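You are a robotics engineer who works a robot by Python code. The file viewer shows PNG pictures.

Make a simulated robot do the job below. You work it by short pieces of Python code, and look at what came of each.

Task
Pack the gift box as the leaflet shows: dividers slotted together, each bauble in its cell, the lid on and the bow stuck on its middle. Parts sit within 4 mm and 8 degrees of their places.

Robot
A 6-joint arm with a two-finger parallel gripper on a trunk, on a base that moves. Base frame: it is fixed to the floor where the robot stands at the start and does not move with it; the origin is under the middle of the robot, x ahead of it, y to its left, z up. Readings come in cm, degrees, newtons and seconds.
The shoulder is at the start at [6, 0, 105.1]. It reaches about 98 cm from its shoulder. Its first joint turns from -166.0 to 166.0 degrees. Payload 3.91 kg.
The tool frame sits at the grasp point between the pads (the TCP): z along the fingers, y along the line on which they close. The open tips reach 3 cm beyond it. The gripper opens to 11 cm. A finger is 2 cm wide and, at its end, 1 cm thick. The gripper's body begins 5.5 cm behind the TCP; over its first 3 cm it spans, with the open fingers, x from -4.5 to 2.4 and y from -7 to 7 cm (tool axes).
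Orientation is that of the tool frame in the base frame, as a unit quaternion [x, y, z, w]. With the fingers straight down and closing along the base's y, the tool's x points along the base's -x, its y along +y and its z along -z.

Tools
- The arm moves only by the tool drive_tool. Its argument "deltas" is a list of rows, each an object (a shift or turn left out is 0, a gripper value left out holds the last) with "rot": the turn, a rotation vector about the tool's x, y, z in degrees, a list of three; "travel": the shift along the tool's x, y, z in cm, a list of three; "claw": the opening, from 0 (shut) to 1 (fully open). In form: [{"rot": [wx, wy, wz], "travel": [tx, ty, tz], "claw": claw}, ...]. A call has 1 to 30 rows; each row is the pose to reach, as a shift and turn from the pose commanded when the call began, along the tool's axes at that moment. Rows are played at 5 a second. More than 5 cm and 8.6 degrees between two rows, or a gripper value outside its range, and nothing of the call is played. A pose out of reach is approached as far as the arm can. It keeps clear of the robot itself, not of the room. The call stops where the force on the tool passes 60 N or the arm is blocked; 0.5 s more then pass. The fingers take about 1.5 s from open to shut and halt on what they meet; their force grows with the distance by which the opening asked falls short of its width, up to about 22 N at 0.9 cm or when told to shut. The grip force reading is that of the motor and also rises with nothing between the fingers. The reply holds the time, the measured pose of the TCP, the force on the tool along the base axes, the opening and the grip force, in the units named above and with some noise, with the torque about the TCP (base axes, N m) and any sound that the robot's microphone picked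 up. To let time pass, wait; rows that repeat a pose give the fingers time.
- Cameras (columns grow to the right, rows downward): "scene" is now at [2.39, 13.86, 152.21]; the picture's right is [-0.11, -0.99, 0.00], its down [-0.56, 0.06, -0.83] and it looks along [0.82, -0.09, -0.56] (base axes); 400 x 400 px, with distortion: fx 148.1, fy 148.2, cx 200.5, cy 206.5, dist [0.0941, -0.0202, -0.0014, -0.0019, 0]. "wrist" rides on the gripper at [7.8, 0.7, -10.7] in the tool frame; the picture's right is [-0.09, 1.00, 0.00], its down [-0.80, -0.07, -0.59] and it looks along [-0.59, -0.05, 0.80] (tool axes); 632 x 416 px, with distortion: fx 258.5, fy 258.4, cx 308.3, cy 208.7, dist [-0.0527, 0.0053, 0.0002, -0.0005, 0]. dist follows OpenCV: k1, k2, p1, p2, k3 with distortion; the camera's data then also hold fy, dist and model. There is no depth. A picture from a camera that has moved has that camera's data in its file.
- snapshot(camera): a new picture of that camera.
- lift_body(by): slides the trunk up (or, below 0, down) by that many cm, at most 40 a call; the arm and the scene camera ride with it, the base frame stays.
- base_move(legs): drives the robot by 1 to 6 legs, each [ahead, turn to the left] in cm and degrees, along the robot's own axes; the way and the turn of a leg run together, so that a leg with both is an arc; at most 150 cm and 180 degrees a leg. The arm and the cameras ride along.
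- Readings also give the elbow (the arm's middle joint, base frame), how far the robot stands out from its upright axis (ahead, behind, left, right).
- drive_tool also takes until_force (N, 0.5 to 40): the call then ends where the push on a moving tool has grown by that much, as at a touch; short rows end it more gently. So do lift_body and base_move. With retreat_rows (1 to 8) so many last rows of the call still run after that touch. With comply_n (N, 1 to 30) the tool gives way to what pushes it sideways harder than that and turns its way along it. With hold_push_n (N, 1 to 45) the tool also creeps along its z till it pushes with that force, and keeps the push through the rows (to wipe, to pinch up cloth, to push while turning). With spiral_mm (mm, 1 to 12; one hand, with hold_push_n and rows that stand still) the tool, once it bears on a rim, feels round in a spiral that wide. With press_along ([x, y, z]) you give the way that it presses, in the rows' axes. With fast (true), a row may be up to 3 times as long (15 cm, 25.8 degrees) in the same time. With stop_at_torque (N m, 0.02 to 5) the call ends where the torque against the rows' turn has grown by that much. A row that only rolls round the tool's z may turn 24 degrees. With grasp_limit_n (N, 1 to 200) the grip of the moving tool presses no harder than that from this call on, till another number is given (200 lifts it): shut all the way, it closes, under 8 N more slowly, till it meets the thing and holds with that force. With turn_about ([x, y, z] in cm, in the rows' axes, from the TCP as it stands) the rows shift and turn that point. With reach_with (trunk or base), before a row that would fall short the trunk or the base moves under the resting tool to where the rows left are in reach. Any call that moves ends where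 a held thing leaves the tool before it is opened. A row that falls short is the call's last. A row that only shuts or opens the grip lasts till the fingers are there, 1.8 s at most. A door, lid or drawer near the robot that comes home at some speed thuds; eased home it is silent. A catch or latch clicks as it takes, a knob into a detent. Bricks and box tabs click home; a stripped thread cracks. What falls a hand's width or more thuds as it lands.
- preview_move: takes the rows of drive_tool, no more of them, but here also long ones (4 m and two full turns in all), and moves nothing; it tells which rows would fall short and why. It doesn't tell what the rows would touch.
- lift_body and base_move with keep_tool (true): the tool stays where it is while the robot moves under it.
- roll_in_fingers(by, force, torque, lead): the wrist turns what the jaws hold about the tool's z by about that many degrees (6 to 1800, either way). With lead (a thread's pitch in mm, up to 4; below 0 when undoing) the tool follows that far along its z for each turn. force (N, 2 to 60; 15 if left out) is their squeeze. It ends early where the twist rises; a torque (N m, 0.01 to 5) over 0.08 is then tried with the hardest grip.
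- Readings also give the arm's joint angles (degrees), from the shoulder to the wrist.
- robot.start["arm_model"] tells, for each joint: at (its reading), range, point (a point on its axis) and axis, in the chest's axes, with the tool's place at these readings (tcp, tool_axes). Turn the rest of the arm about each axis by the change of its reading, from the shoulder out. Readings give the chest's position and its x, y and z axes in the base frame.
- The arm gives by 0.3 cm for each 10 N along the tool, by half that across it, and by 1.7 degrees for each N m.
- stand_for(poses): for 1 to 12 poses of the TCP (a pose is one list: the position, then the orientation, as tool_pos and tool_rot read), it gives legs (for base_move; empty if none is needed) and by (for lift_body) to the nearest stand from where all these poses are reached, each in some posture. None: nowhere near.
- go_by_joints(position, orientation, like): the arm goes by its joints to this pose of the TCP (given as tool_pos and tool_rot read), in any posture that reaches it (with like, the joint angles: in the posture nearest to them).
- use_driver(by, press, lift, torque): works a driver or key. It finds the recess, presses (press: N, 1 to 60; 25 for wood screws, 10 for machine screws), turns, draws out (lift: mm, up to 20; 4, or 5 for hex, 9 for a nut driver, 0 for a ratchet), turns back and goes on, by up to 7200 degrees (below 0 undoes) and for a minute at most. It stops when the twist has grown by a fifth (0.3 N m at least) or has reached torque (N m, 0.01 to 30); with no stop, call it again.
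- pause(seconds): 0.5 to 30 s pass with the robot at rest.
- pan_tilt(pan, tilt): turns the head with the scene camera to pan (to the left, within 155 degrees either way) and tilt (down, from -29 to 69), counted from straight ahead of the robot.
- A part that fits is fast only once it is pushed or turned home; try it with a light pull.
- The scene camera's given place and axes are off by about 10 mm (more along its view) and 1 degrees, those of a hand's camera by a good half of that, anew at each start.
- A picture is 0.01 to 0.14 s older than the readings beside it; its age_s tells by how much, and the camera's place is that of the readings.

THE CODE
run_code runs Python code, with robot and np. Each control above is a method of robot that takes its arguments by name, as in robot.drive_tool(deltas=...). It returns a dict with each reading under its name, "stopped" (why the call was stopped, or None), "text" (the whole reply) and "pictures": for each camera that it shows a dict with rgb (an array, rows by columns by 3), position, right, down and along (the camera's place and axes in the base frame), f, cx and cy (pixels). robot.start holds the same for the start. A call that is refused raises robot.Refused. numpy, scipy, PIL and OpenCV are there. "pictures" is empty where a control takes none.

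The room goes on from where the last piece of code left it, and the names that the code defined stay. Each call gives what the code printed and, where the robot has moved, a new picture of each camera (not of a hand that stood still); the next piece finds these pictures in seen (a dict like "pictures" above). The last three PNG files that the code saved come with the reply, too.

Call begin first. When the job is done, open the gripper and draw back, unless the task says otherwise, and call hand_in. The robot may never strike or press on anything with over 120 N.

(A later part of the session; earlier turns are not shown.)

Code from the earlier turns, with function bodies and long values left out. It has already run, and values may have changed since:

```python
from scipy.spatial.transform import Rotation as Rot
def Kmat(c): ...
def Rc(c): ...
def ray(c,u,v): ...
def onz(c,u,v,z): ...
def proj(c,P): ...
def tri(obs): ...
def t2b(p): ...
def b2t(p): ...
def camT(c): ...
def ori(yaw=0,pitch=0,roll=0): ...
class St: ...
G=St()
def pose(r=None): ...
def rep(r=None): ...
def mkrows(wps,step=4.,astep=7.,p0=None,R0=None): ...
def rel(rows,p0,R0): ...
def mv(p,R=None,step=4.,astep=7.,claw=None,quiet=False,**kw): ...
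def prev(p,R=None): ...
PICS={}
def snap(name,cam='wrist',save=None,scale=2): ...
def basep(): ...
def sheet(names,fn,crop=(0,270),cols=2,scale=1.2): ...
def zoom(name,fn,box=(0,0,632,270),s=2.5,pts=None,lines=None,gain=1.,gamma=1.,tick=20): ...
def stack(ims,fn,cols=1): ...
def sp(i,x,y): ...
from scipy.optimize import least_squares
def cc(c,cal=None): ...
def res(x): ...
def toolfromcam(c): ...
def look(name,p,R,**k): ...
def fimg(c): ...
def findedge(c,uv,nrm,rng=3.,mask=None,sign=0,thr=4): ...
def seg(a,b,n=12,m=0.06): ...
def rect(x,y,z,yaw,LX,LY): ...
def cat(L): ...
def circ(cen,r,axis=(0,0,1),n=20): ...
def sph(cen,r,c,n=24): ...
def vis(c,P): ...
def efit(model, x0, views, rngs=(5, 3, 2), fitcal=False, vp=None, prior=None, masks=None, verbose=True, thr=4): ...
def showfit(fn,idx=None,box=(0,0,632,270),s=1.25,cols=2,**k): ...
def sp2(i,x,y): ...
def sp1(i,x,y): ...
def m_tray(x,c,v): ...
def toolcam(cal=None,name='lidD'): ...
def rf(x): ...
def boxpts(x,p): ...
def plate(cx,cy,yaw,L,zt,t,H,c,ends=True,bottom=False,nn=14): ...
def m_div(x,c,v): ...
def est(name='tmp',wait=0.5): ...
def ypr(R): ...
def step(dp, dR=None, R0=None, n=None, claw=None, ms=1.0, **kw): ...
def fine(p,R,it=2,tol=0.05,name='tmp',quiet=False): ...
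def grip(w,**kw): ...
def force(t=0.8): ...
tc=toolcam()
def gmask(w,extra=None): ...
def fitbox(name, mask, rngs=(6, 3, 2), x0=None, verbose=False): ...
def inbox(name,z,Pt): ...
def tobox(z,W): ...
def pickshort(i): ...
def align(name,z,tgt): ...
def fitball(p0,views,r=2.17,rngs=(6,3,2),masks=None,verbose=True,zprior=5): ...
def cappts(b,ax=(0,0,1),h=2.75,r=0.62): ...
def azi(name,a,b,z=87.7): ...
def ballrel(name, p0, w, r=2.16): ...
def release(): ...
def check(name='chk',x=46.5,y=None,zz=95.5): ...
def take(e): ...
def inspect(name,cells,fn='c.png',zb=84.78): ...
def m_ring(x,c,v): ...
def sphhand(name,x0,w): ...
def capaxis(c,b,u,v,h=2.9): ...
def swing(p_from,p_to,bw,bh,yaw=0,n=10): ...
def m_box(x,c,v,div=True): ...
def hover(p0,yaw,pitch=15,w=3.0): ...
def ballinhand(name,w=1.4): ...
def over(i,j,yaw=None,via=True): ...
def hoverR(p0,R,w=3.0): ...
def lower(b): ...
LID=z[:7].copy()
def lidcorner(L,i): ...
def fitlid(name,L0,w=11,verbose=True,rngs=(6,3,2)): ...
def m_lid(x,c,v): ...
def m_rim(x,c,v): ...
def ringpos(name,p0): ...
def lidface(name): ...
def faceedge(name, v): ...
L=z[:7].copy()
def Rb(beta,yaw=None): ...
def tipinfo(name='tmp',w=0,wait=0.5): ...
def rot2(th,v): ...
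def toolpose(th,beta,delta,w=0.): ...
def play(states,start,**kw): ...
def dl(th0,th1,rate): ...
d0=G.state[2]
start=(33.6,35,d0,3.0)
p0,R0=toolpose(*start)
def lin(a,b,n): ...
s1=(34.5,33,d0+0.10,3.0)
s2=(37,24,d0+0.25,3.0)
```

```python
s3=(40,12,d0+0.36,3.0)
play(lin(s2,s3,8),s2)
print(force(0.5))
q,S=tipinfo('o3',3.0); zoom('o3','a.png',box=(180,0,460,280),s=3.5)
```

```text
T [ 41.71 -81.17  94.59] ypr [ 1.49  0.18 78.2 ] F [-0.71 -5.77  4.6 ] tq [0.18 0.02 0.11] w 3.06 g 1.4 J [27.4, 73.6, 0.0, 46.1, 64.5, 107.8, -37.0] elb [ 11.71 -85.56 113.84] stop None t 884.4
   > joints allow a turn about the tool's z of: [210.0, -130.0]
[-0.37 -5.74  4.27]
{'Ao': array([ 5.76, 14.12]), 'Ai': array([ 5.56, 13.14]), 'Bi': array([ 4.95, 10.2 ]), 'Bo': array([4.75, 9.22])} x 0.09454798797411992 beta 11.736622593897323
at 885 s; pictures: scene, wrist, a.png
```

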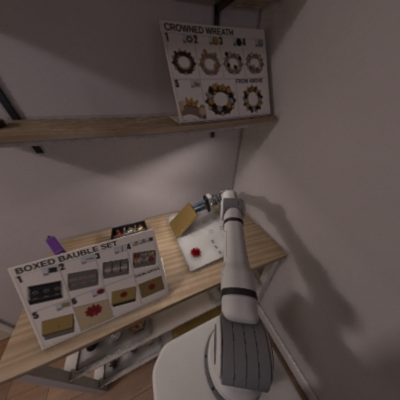

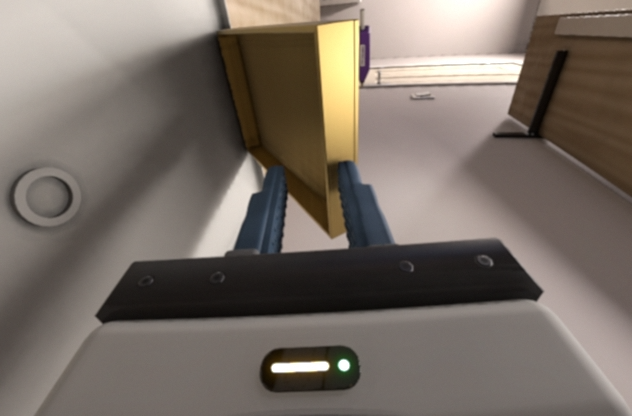

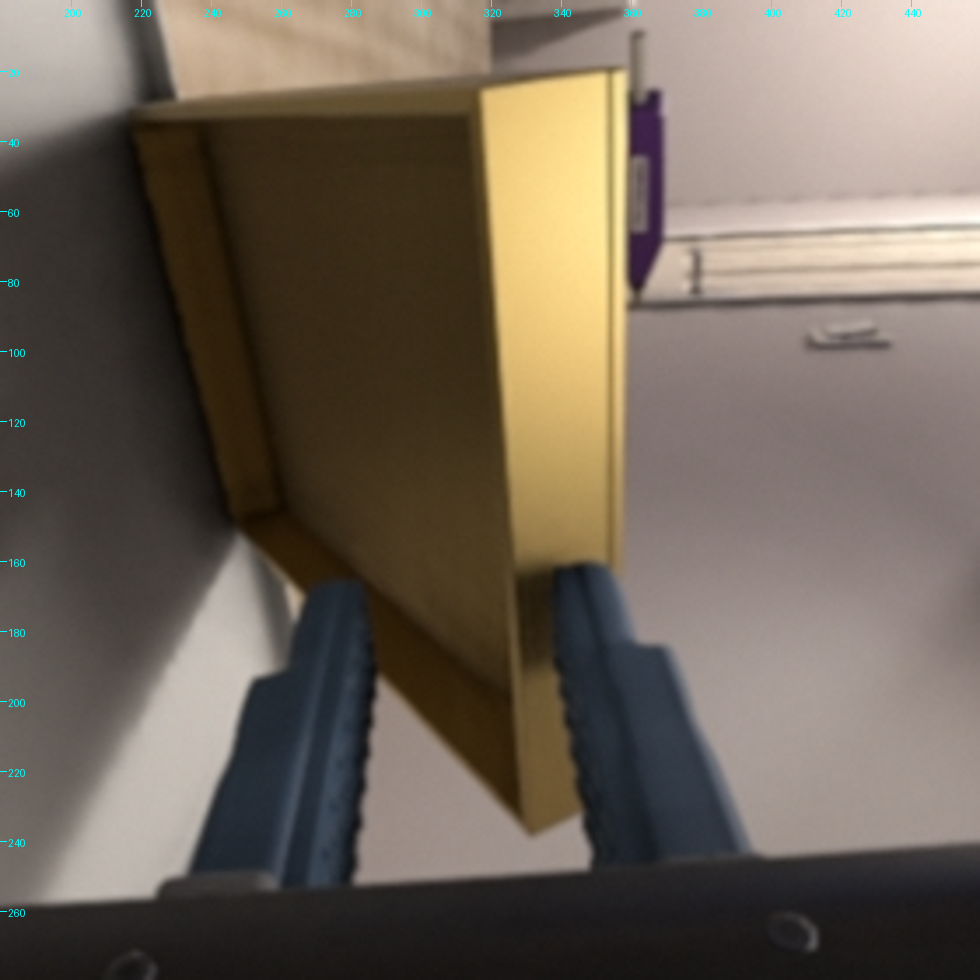

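```python
LX,LY,LH=12.82,18.70,2.26
def lidR(x): return Rot.from_euler('z',x[3],degrees=True)*Rot.from_euler('x',-x[4],degrees=True)*Rot.from_euler('y',x[5],degrees=True)
def lidP(x,P): return np.array(x[:3])+lidR(x).apply(P)
LC=np.array([[sx*LX/2,y,z] for z in(0,LH) for sx,y in[(-1,0),(1,0),(1,LY),(-1,LY)]])
def m_lid6(x,c,v):
    C=lidP(x,LC); cl=lidR(x).inv().apply(c['position']-x[:3])
    f=dict(near=-cl[1],px=cl[0]-LX/2,far=cl[1]-LY,mx=-LX/2-cl[0],top=cl[2]-LH,bot=-cl[2]); sides=['near','px','far','mx']
    L=[];sg=[]
    def add(a,b,n,m,f1,f2):
        L.append(seg(a,b,n,m)); v1,v2=f[f1],f[f2]
        ok=(v1>0)!=(v2>0) or (v1>0 and v2>0)
        # skip edges that lie too near a neighbour in the picture
        if v1>0 and v2>0 and min(v1,v2)<2.5: ok=False
        sg.extend([0 if ok else 9]*n)
    for i in range(4):
        j=(i+1)%4
        add(C[i],C[j],40,.02,sides[i],'bot'); add(C[4+i],C[4+j],40,.02,sides[i],'top'); add(C[i],C[4+i],8,.12,sides[i],sides[i-1])
    return (*cat(L),np.array(sg))
def fitlid6(name,x0,w,rngs=(4,2,2),prior=(2,2,2,6,8,6)):
    z=efit(m_lid6,np.array(x0,float),[name],rngs=rngs,masks={name:gmask(w)},prior=np.array(prior,float)); return z[:6]
def lidlines(name,x):
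    c=cc(name); C=lidP(x,LC); E=[(i,(i+1)%4) for i in range(4)]+[(4+i,4+(i+1)%4) for i in range(4)]+[(i,4+i) for i in range(4)]
    return np.concatenate([proj(c,seg(C[a],C[b],14,0)[0]) for a,b in E])
def pnp(name,d,x0):
    c=cc(name); k=list(d); s=least_squares(lambda x:(proj(c,lidP(x,LC[k]))-np.array([d[i] for i in k])).ravel(),x0); print('pnp',s.x,np.abs(s.fun).max()); return s.x
def fing(x,name,w):
    q,S=toolfromcam(PICS[name]); f=lambda y,z=3: lidR(x).inv().apply(q+S.apply([0,y,z])-x[:3])
    print('in lid frame: Ai',f(w/2),'Bi',f(-w/2),'tool z',lidR(x).inv().apply(S.apply([0,0,1])),'tool x',lidR(x).inv().apply(S.apply([1,0,0])))
x=pnp('o3',{0:(316.5,24.5),4:(358,18.5),1:(331.5,237.5),3:(217.5,30.5),2:(246,150)},np.array([40.3,-78.5,94.5,0.9,40,0]))
fing(x,'o3',3.05)
x=fitlid6('o3',x,3.05); fing(x,'o3',3.05); XL=x
print(lidP(x,LC))
zoom('o3','a.png',box=(180,0,460,280),s=3.5,pts=lidlines('o3',x))
```

```text
pnp [ 40.17 -78.03  94.78   3.67  41.17  -0.34] 1.3735042873038878
in lid frame: Ai [ 1.25 -0.37  0.46] Bi [ 1.22  1.13 -2.19] tool z [0.04 0.87 0.49] tool x [-1.    0.03  0.03]
n 155 median px 0.17 x [ 40.18 -78.11  94.82   3.56  41.33  -0.69] sd [0.02 0.04 0.01 0.11 0.05 0.11]
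in lid frame: Ai [ 1.25 -0.28  0.48] Bi [ 1.21  1.23 -2.18] tool z [0.04 0.87 0.49] tool x [-1.    0.03  0.03]
[[ 33.78 -78.56  94.77]
 [ 46.57 -77.66  94.88]
 [ 45.7  -63.65  82.53]
 [ 32.91 -64.55  82.42]
 [ 33.66 -77.07  96.46]
 [ 46.45 -76.18  96.58]
 [ 45.58 -62.16  84.23]
 [ 32.79 -63.06  84.12]]
at 885 s; pictures: a.png
```

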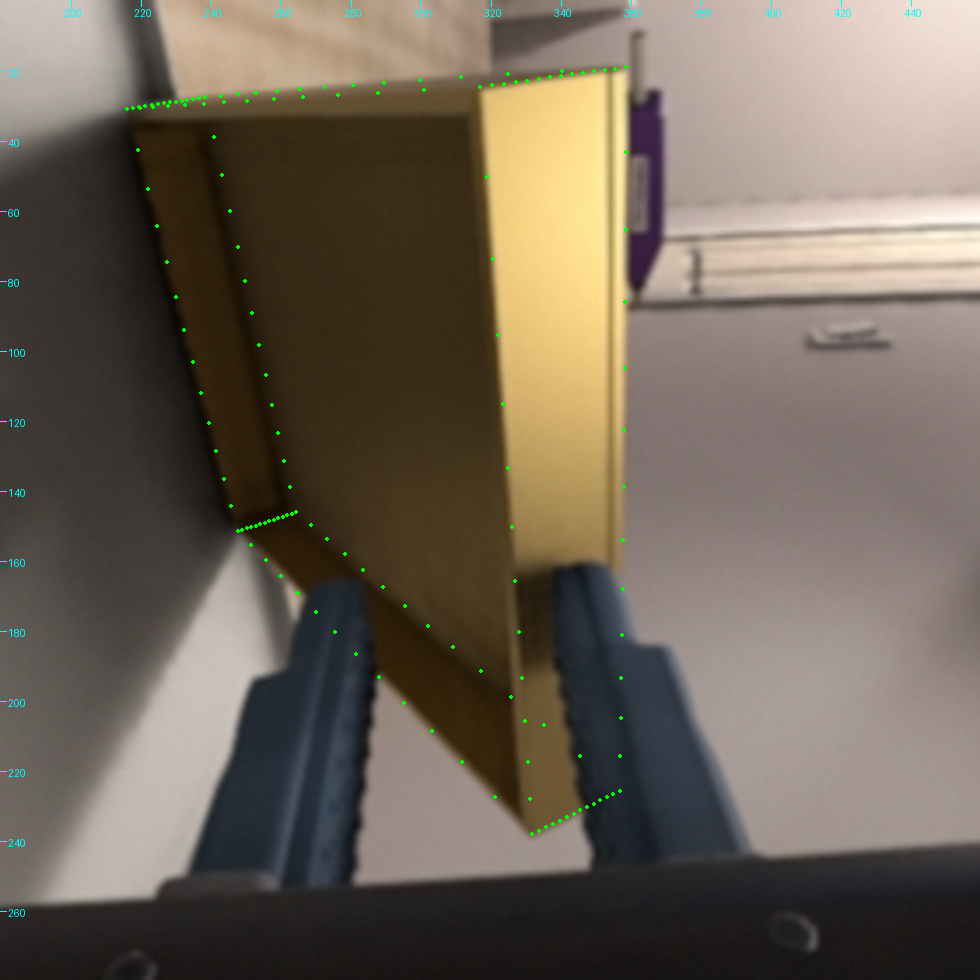

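```python
rad=lidR(XL).apply([0,1,0]); print(rad)
step(-0.30*rad,n=6); print(force(0.5)); snap('o4'); zoom('o4','a.png',box=(180,0,460,280),s=3.5); rep()
```

```text
[-0.05  0.75 -0.66]
[-0.92 -2.14  1.64]
T [ 41.68 -81.16  94.59] ypr [ 1.43  0.19 77.93] F [-1.72 -2.22  2.2 ] tq [0.09 0.03 0.  ] w 3.02 g 0.8 J [27.5, 73.6, 0.0, 45.9, 64.4, 107.8, -36.9] elb [ 11.96 -86.03 113.96] stop None t 887.2
   > mean force: [0.42, -2.29, 1.64]
at 887 s; pictures: scene, wrist, a.png
```

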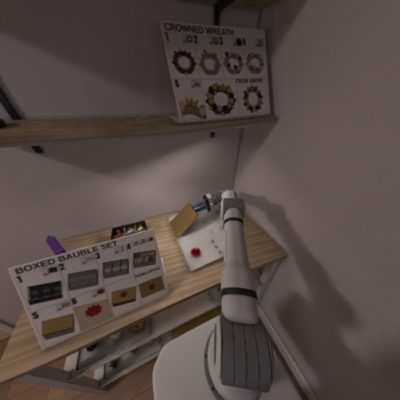

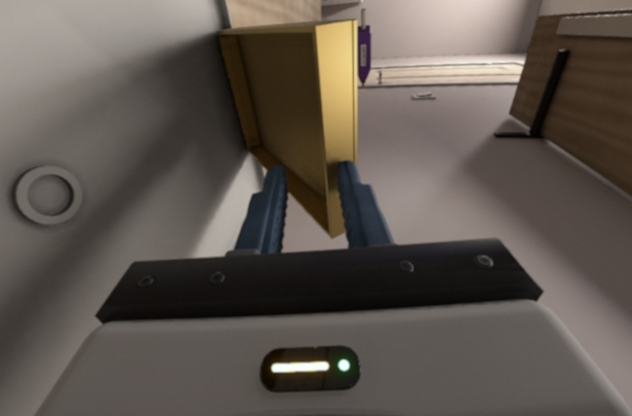

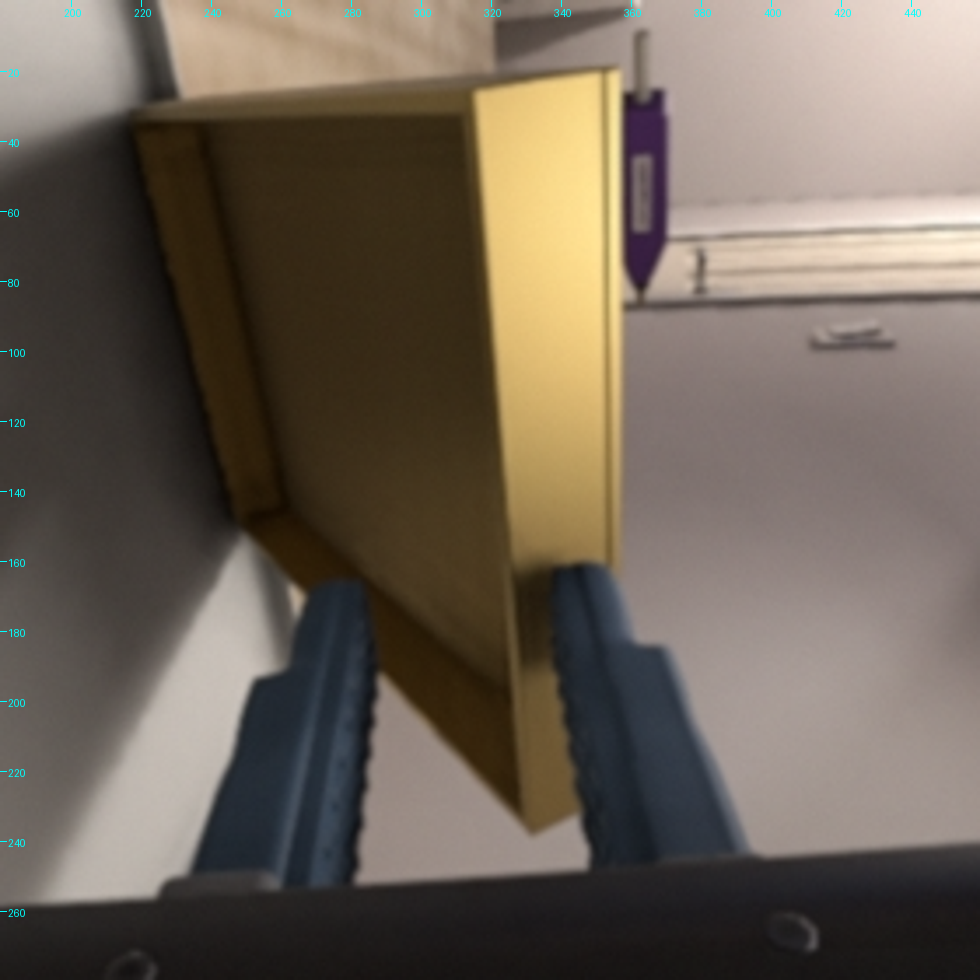

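```python
step(-0.25*rad,n=8); rep(); print(force(0.5)); snap('o5'); zoom('o5','a.png',box=(180,0,460,280),s=3.5)
```

```text
T [ 41.63 -81.27  94.72] ypr [ 1.43  0.19 77.93] F [ 0.39 -0.86  0.  ] tq [-0.03 -0.01  0.02] w 3.02 g 0.1 J [27.5, 73.4, 0.0, 45.9, 64.3, 107.8, -36.7] elb [ 11.98 -85.7  113.76] stop None t 888.9
   > joints allow a turn about the tool's z of: [200.0, -130.0]
[ 0.17  0.03 -0.15]
at 889 s; pictures: scene, wrist, a.png
```

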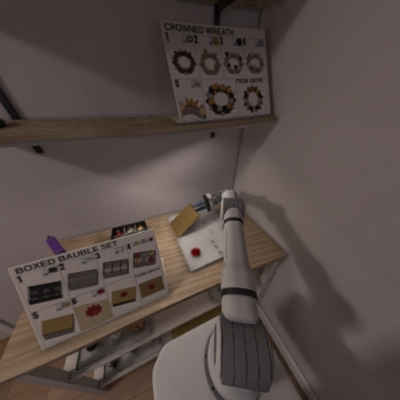

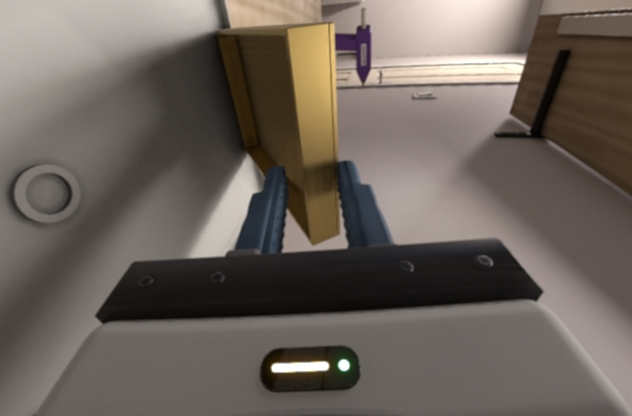

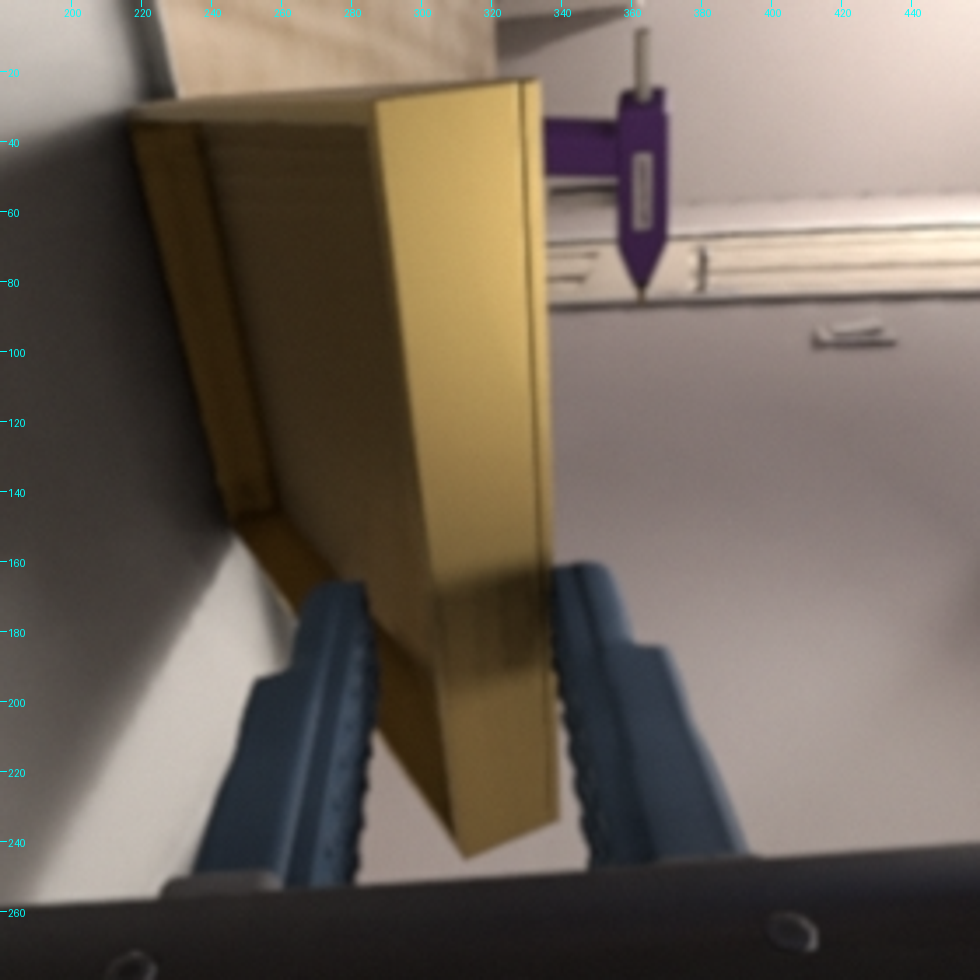

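```python
x=pnp('o5',{0:(286.5,28),4:(333.5,21.5),1:(312,244.5),5:(339,233),3:(216.5,31),2:(245,151)},XL)
x=fitlid6('o5',x,3.02); fing(x,'o5',3.02); XL=x
print(lidP(x,LC))
q,S=toolfromcam(PICS['o5']); print('corners in tool frame\n',S.inv().apply(lidP(x,np.array([[1.25,0,0],[1.25,0,LH]]))-q))
zoom('o5','a.png',box=(180,0,460,280),s=3.5,pts=lidlines('o5',x))
```

```text
pnp [ 40.34 -78.98  93.9    3.47  37.51   0.24] 0.6972071162195164
n 147 median px 0.12 x [ 40.35 -79.07  93.96   3.68  37.55  -0.12] sd [0.01 0.03 0.01 0.08 0.04 0.1 ]
in lid frame: Ai [ 1.27 -0.29  1.93] Bi [ 1.24  1.   -0.79] tool z [0.04 0.9  0.43] tool x [-1.    0.03  0.02]
[[ 33.95 -79.49  93.95]
 [ 46.75 -78.66  93.97]
 [ 45.8  -63.86  82.57]
 [ 33.   -64.7   82.55]
 [ 33.86 -78.12  95.74]
 [ 46.65 -77.28  95.76]
 [ 45.7  -62.49  84.36]
 [ 32.91 -63.32  84.34]]
corners in tool frame
 [[-0.02 -0.36  2.44]
 [ 0.04  1.68  3.41]]
at 889 s; pictures: a.png
```

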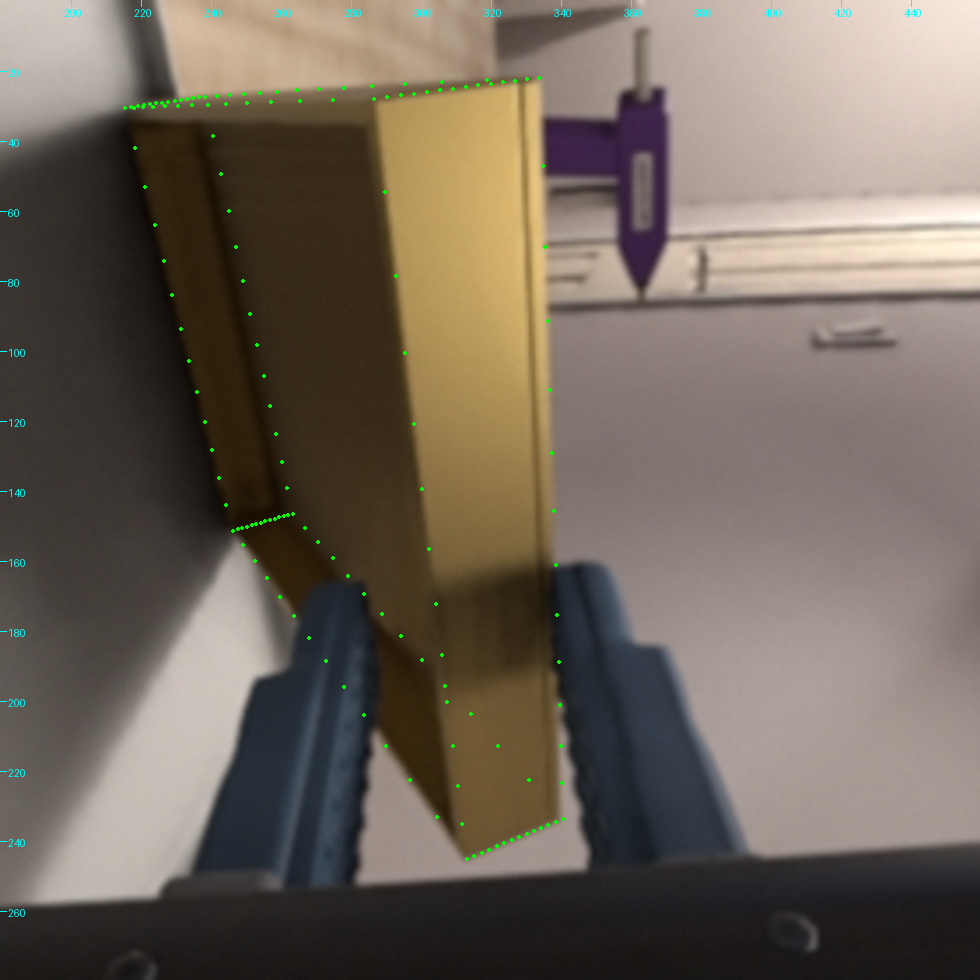

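```python
rad=lidR(XL).apply([0,1,0])
step(-0.15*rad,n=5); rep(); print(force(0.5)); snap('o6'); zoom('o6','a.png',box=(180,0,460,280),s=3.5)
```

```text
T [ 41.61 -81.49  94.83] ypr [ 1.43  0.19 77.93] F [-0.08 -0.31 -0.8 ] tq [ 0.   -0.04 -0.02] w 3.01 g 0.7 J [27.6, 73.6, 0.0, 45.5, 64.3, 108.0, -36.5] elb [ 11.58 -85.54 113.76] stop None t 890.6
   > joints allow a turn about the tool's z of: [200.0, -130.0]
[-0.16 -0.03 -0.39]
at 891 s; pictures: scene, wrist, a.png
```

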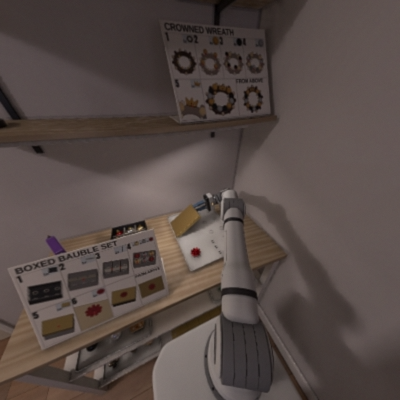

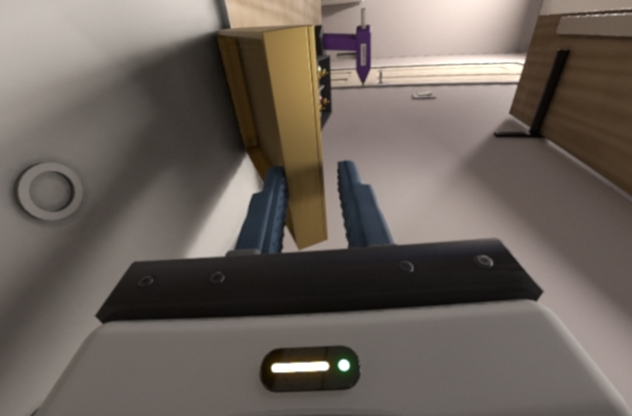

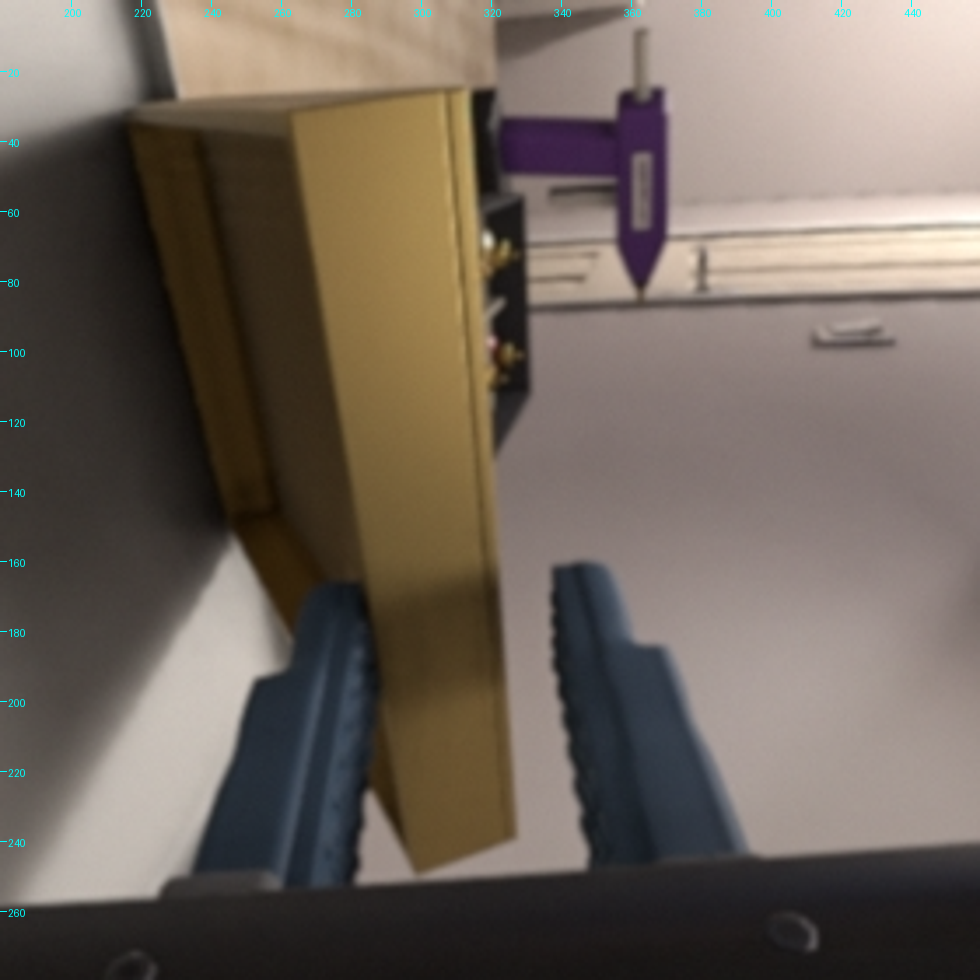

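```python
x=pnp('o6',{0:(262.5,31.5),4:(313,24.5),1:(299,248.5),5:(327,239),3:(215.5,31),2:(244,151)},XL)
x=fitlid6('o6',x,3.02); fing(x,'o6',3.02); XL=x
def intool(x,name,xo=1.25):
    q,S=toolfromcam(PICS[name]); r=S.inv().apply(lidP(x,np.array([[xo,0,0],[xo,0,LH],[0,LY,0]]))-q); print('bottom edge',r[0],'top edge',r[1],'far',r[2]); return r
intool(x,'o6')
w=3.02
P=[[xx,s*(w/2+y),z] for xx in(-1,1) for s in(-1,1) for y,z in[(0,3),(1,3),(0,2),(0,1),(0,0)]]
zoom('o6','a.png',box=(240,130,400,270),s=7,pts=proj(tc,P),tick=10)
print(proj(tc,[[1,w/2,3],[1,-w/2,3],[1,w/2,3.3]]))
```

```text
pnp [ 40.33 -79.66  92.89   3.46  34.72   0.1 ] 0.9652356237231743
n 160 median px 0.13 x [ 40.31 -79.65  92.88   3.55  34.59   0.12] sd [0.01 0.05 0.02 0.07 0.06 0.08]
in lid frame: Ai [ 1.26 -0.35  2.98] Bi [1.26 0.8  0.19] tool z [0.04 0.92 0.38] tool x [-1.    0.03  0.02]
bottom edge [-0.02 -1.38  2.19] top edge [0.01 0.71 3.05] far [ 1.83 -8.51 19.42]
[[336.   160.74]
 [284.12 164.93]
 [335.54 158.54]]
at 891 s; pictures: a.png
```

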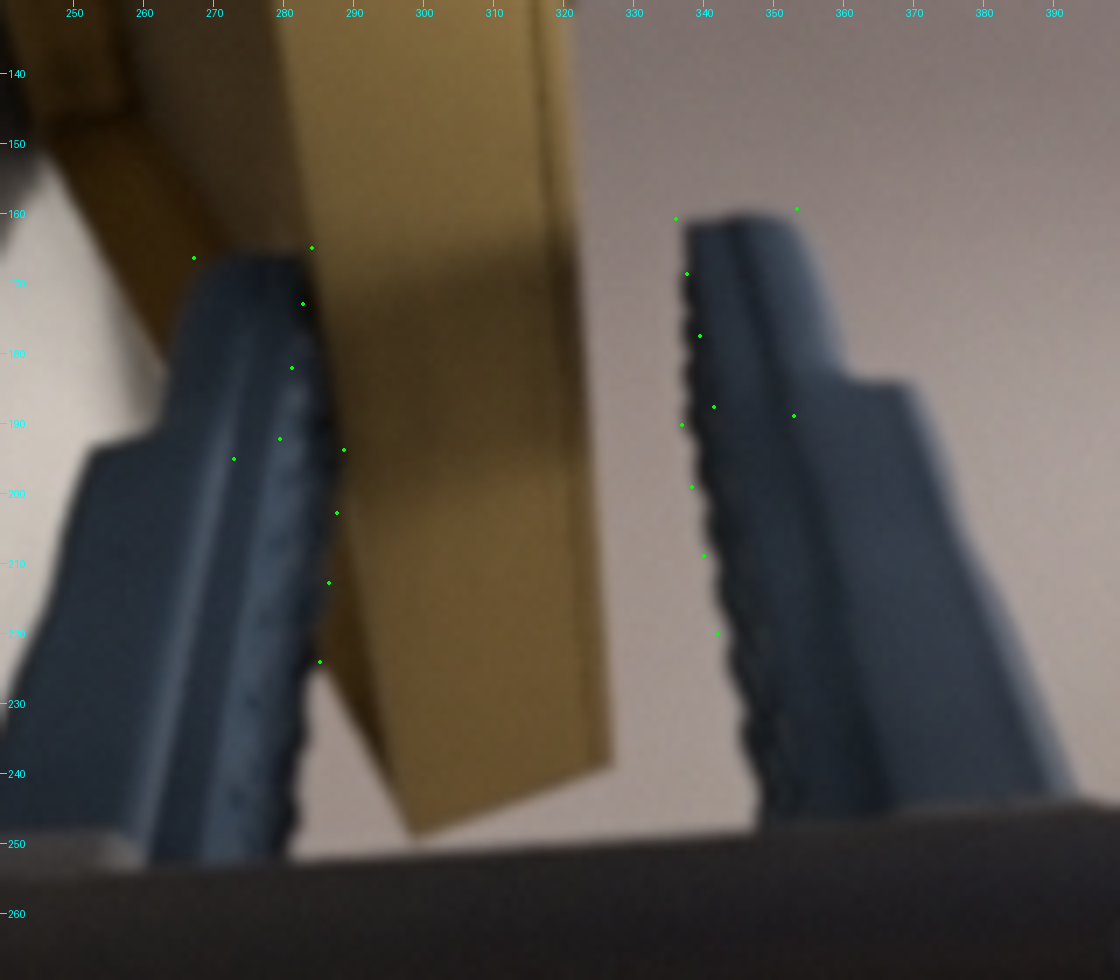

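```python
def pivot_rows(ptool,R1,n,dp=(0,0,0),pose0=None):
    p0,R0=pose0 or pose(); c=p0+R0.apply(ptool); rv=(R1*R0.inv()).as_rotvec(); rows=[]
    for i in range(1,n+1):
        R=Rot.from_rotvec(rv*i/n)*R0; rows.append((c+np.array(dp)*i/n-R.apply(ptool),R))
    return rel(rows,p0,R0)
R1=Rb(35.3,3.4)
G.last=robot.drive_tool(deltas=pivot_rows([0,-1.5,2.2],R1,12,dp=0.05*rad)); rep(); print(force(0.5))
snap('o7'); q,S=toolfromcam(PICS['o7'])
x=fitlid6('o7',XL,3.02,rngs=(6,3,2,2)); fing(x,'o7',3.02); intool(x,'o7'); XL=x
zoom('o7','a.png',box=(180,0,460,280),s=3.5,pts=lidlines('o7',x))
```

```text
T [ 41.59 -80.42  95.15] ypr [ 2.98 -0.23 54.72] F [-0.33 -0.14  0.3 ] tq [-0.02 -0.03 -0.01] w 3.01 g 0.1 J [24.4, 63.4, 0.0, 53.6, 46.7, 94.1, -37.3] elb [ 10.82 -83.09 120.65] stop None t 893.8
   > joints allow a turn about the tool's z of: [210.0, -130.0]
[-0.07 -0.27 -0.18]
n 70 median px 0.12 x [ 40.4  -79.88  92.93   1.47  35.25  -1.56] sd [0.01 0.05 0.04 1.01 7.58 0.64]
in lid frame: Ai [1.29 1.04 3.  ] Bi [ 1.25  1.04 -0.02] tool z [-0.02  1.    0.  ] tool x [-1.   -0.02  0.01]
bottom edge [ 0.02 -1.49  1.96] top edge [0.05 0.77 1.96] far [ 0.87 -1.51 20.68]
at 894 s; pictures: scene, wrist, a.png
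```

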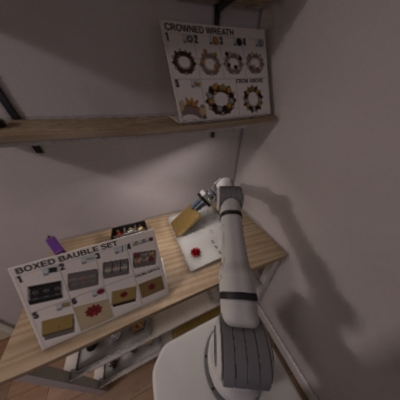

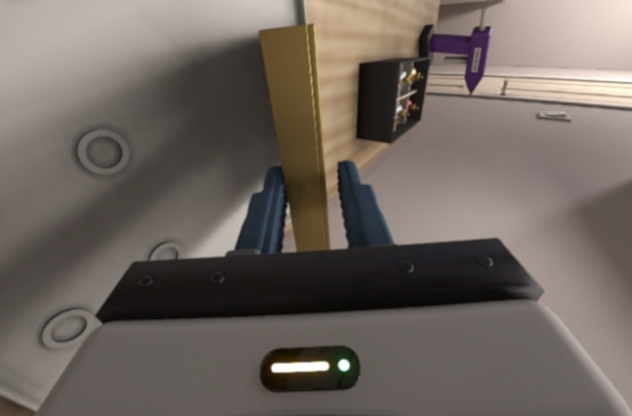

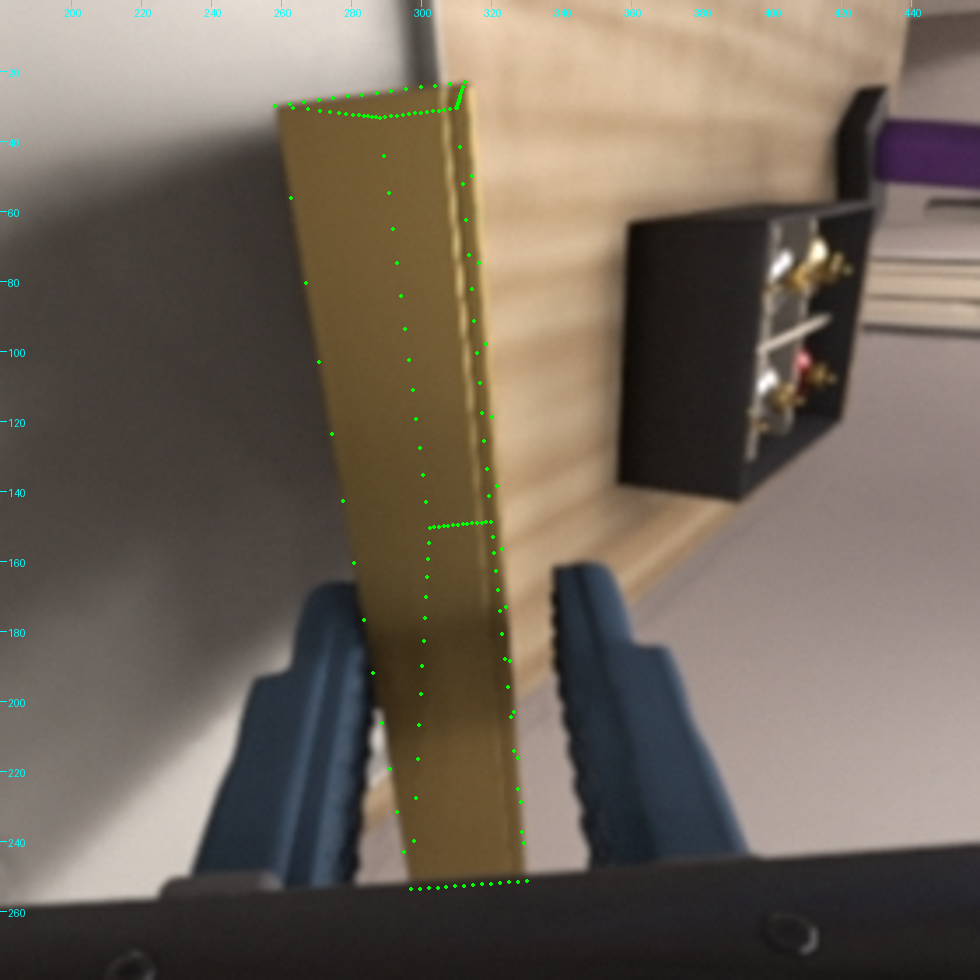

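```python
XL=np.array([40.35,-79.8,92.92,3.55,34.75,0.1])
nrm=lidR(XL).apply([0,0,1]); rad=lidR(XL).apply([0,1,0])
R1=Rot.from_rotvec(np.radians(-5)*nrm)*Rb(35.3,3.4)
G.last=robot.drive_tool(deltas=pivot_rows([0,-1.5,2.1],R1,5,dp=-0.1*rad)); rep(); print(force(0.5))
snap('o8')
x=fitlid6('o8',XL,3.02,rngs=(5,3,2,2),prior=(1,1,1,3,0.3,0.5)); fing(x,'o8',3.02); intool(x,'o8'); print(lidP(x,LC))
zoom('o8','a.png',box=(220,0,400,270),s=4,pts=lidlines('o8',x))
zoom('o8','b.png',box=(240,0,340,70),s=10,tick=10)
```

```text
T [ 41.51 -80.55  95.55] ypr [-0.57  2.46 54.59] F [-0.5   0.33 -0.1 ] tq [ 0.02 -0.01  0.02] w 3.01 g 0.2 J [25.1, 60.4, 0.0, 59.6, 48.9, 88.9, -39.9] elb [ 10.22 -83.14 122.44] stop None t 895.6
   > joints allow a turn about the tool's z of: [210.0, -130.0]
[ 0.11 -0.24 -0.35]
n 142 median px 0.16 x [ 40.46 -79.84  92.9    3.4   35.33  -0.14] sd [0.01 0.04 0.03 0.08 0.06 0.08]
in lid frame: Ai [1.36 0.91 3.  ] Bi [ 1.34  0.9  -0.02] tool z [ 0.08  1.   -0.01] tool x [-1.    0.08  0.01]
bottom edge [ 0.02 -1.49  2.1 ] top edge [0.03 0.77 2.09] far [ 2.8  -1.41 20.63]
[[ 34.06 -80.23  92.88]
 [ 46.86 -79.45  92.91]
 [ 45.95 -64.22  82.1 ]
 [ 33.16 -65.    82.07]
 [ 33.98 -78.93  94.73]
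 [ 46.77 -78.15  94.75]
 [ 45.87 -62.92  83.94]
 [ 33.07 -63.7   83.91]]
at 896 s; pictures: scene, wrist, a.png, b.png
```

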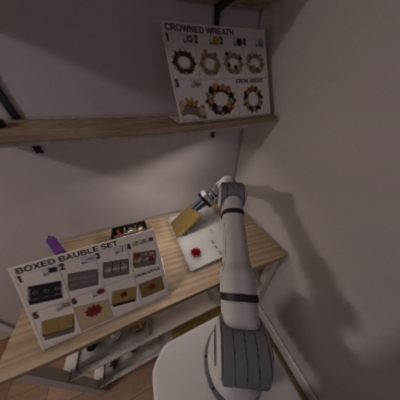

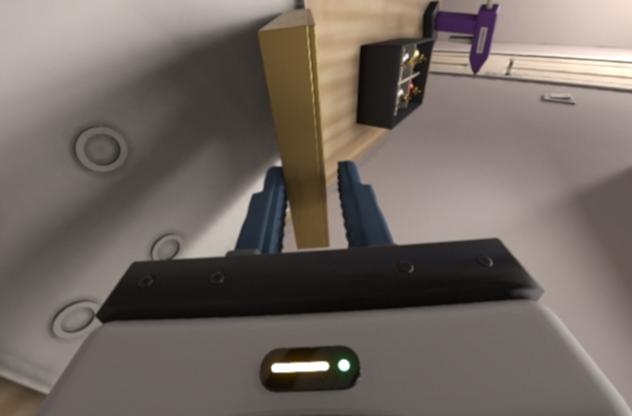

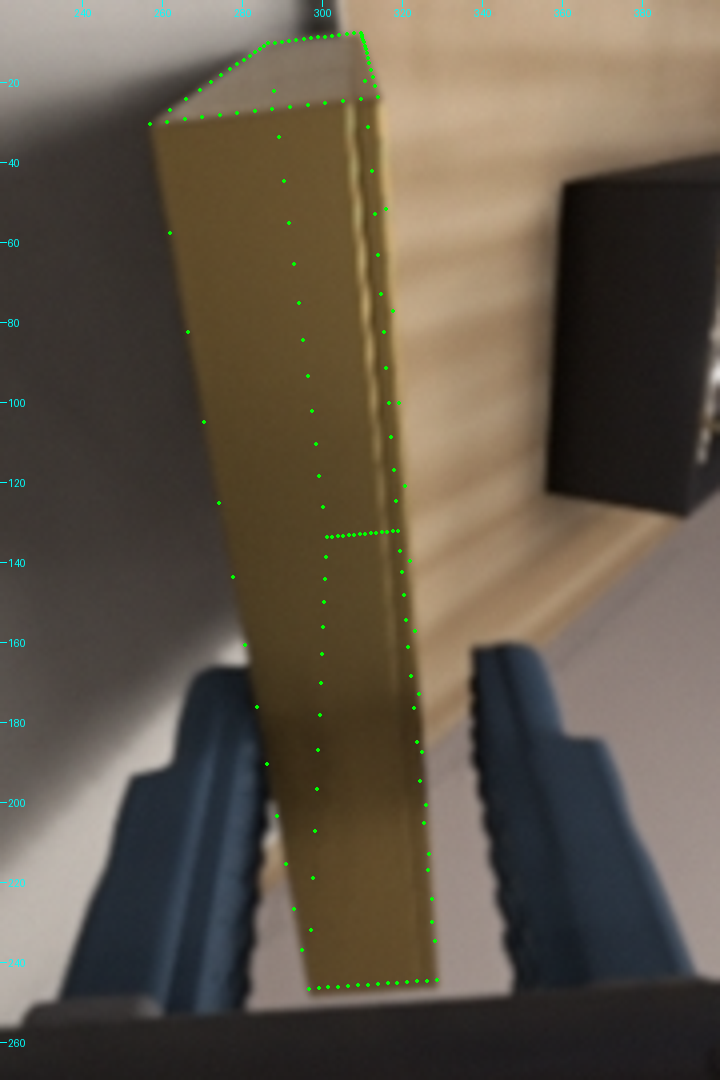

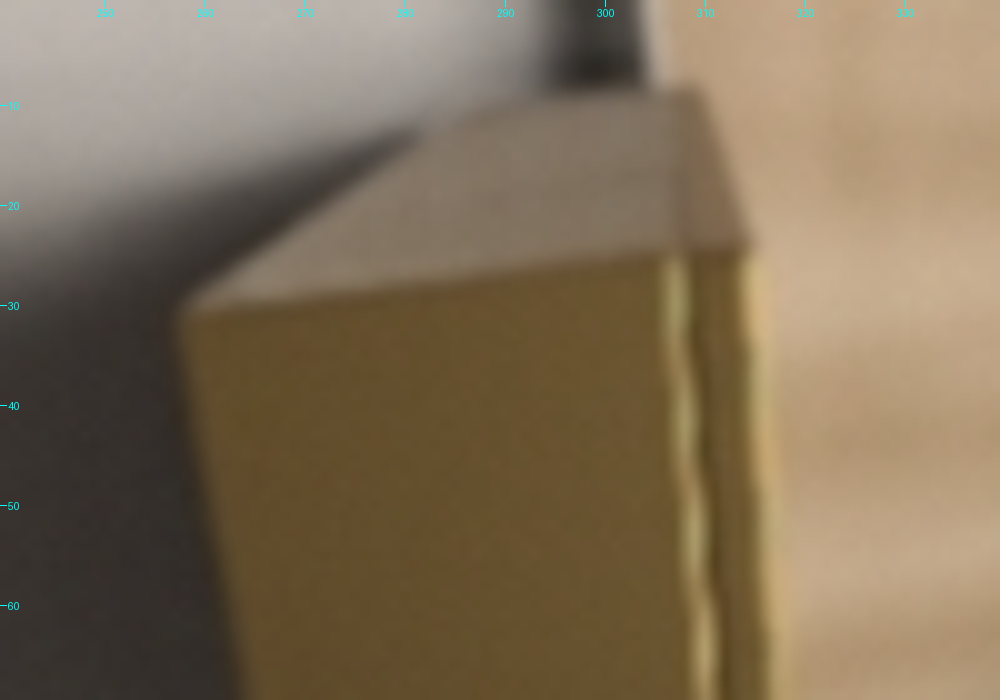

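```python
XL=x
G.last=robot.drive_tool(deltas=[dict(claw=2.6/11),dict(claw=2.2/11),dict(claw=1.7/11),dict(claw=1.2/11),dict(claw=0.),dict(claw=0.)],grasp_limit_n=200); rep(); print(force(0.6))
snap('p1')
x=fitlid6('p1',XL+[0,0.2,0.3,0,1,0],2.2,rngs=(6,3,2,2)); fing(x,'p1',2.2); intool(x,'p1'); print(lidP(x,LC)); XL=x
zoom('p1','a.png',box=(220,0,400,270),s=4,pts=lidlines('p1',x))
```

```text
T [ 41.45 -80.56  95.41] ypr [-0.48  2.59 54.82] F [0.14 1.11 0.4 ] tq [ 0.02 -0.05 -0.04] w 2.2 g 22.0 J [25.1, 60.4, 0.0, 59.9, 49.2, 88.8, -40.3] elb [  9.93 -83.01 122.74] stop None t 898.1
   > mean force: [0.24, 0.04, 0.0]
   > joints allow a turn about the tool's z of: [210.0, -130.0]
[ 0.15 -0.24  0.22]
n 117 median px 0.09 x [ 40.28 -79.59  93.2    3.38  36.2   -0.01] sd [0.01 0.04 0.03 0.08 0.06 0.11]
in lid frame: Ai [1.32 0.78 2.27] Bi [1.32 0.82 0.07] tool z [0.08 1.   0.02] tool x [-1.    0.08  0.  ]
bottom edge [-0.   -1.15  2.18] top edge [0.01 1.11 2.22] far [ 2.8  -1.54 20.7 ]
[[ 33.88 -79.97  93.2 ]
 [ 46.68 -79.21  93.2 ]
 [ 45.79 -64.15  82.16]
 [ 32.99 -64.9   82.16]
 [ 33.8  -78.63  95.03]
 [ 46.6  -77.88  95.03]
 [ 45.71 -62.81  83.98]
 [ 32.91 -63.57  83.98]]
at 899 s; pictures: scene, wrist, a.png
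```

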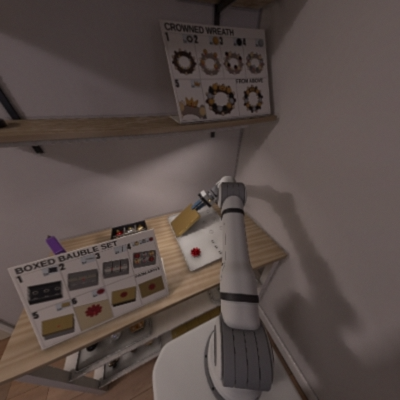

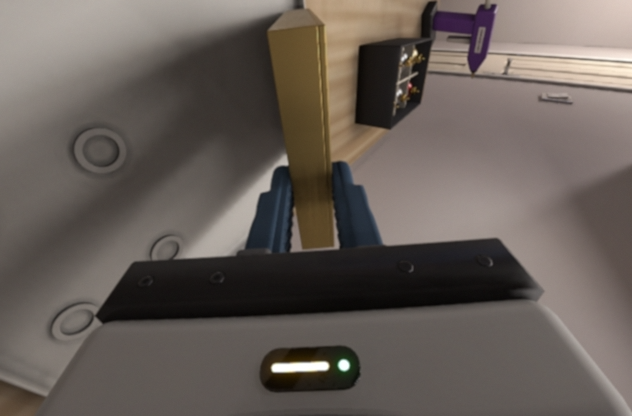

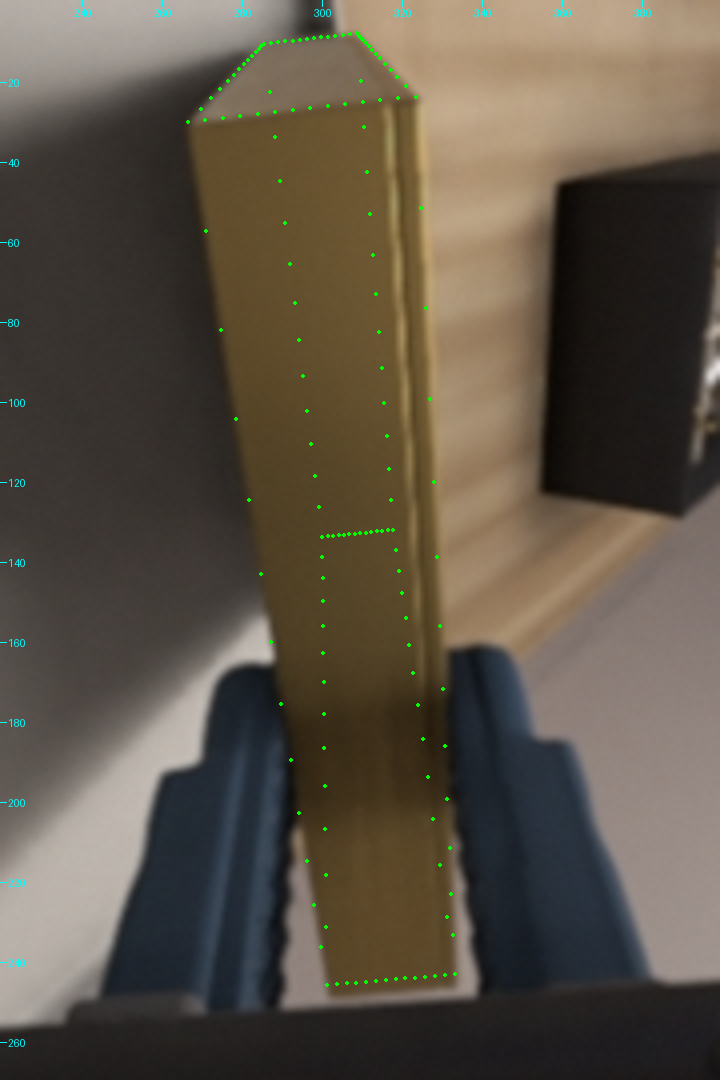

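```python
def inhand(x,name):
    q,S=toolfromcam(PICS[name]); return S.inv().apply(x[:3]-q), S.inv()*lidR(x)
def lidx(p,R):
    M=R.as_matrix(); ey=M[:,1]; yaw=np.degrees(np.arctan2(-ey[0],ey[1])); th=np.degrees(np.arcsin(-ey[2]))
    R2=lidR([0,0,0,yaw,th,0]).inv()*R; return np.r_[p,yaw,th,np.degrees(R2.as_rotvec()[1])]
def lidpred(name,H=None):
    H=H or G.H; q,S=toolfromcam(PICS[name]); return lidx(q+S.apply(H[0]),S*H[1])
G.H=inhand(XL,'p1')
step([0,-0.5,1.5],n=6); rep(); print(force(0.5))
for i in range(3):
    snap('p2'); x=fitlid6('p2',lidpred('p2'),2.2,rngs=(5,3,2,2)); intool(x,'p2'); print(force(1.5))
zoom('p2','a.png',box=(220,0,400,270),s=4,pts=lidlines('p2',x))
```

```text
T [ 41.51 -81.09  96.83] ypr [-0.58  2.54 54.84] F [ 0.22  0.69 -0.3 ] tq [-0.06 -0.03  0.02] w 2.2 g 21.3 J [25.5, 59.6, 0.0, 59.0, 48.8, 90.2, -39.2] elb [  9.64 -83.29 123.32] stop None t 900.4
   > joints allow a turn about the tool's z of: [210.0, -130.0]
[ 0.04 -0.3  -0.62]
n 129 median px 0.13 x [ 40.22 -80.07  94.56   3.48  36.57   0.18] sd [0.01 0.04 0.03 0.06 0.05 0.11]
bottom edge [ 0.   -1.16  2.23] top edge [0.01 1.1  2.28] far [ 2.81 -1.56 20.76]
[ 0.31  0.16 -0.7 ]
n 129 median px 0.13 x [ 40.2  -80.07  94.56   3.47  36.6    0.17] sd [0.01 0.04 0.03 0.06 0.05 0.11]
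bottom edge [ 0.01 -1.16  2.24] top edge [0.01 1.1  2.29] far [ 2.81 -1.57 20.77]
[ 0.14 -0.11 -0.68]
n 130 median px 0.15 x [ 40.2  -80.06  94.56   3.47  36.62   0.18] sd [0.01 0.04 0.03 0.06 0.05 0.1 ]
bottom edge [ 0.   -1.16  2.24] top edge [0.01 1.1  2.29] far [ 2.81 -1.58 20.77]
[-0.    0.11 -0.28]
at 905 s; pictures: scene, wrist, a.png
```

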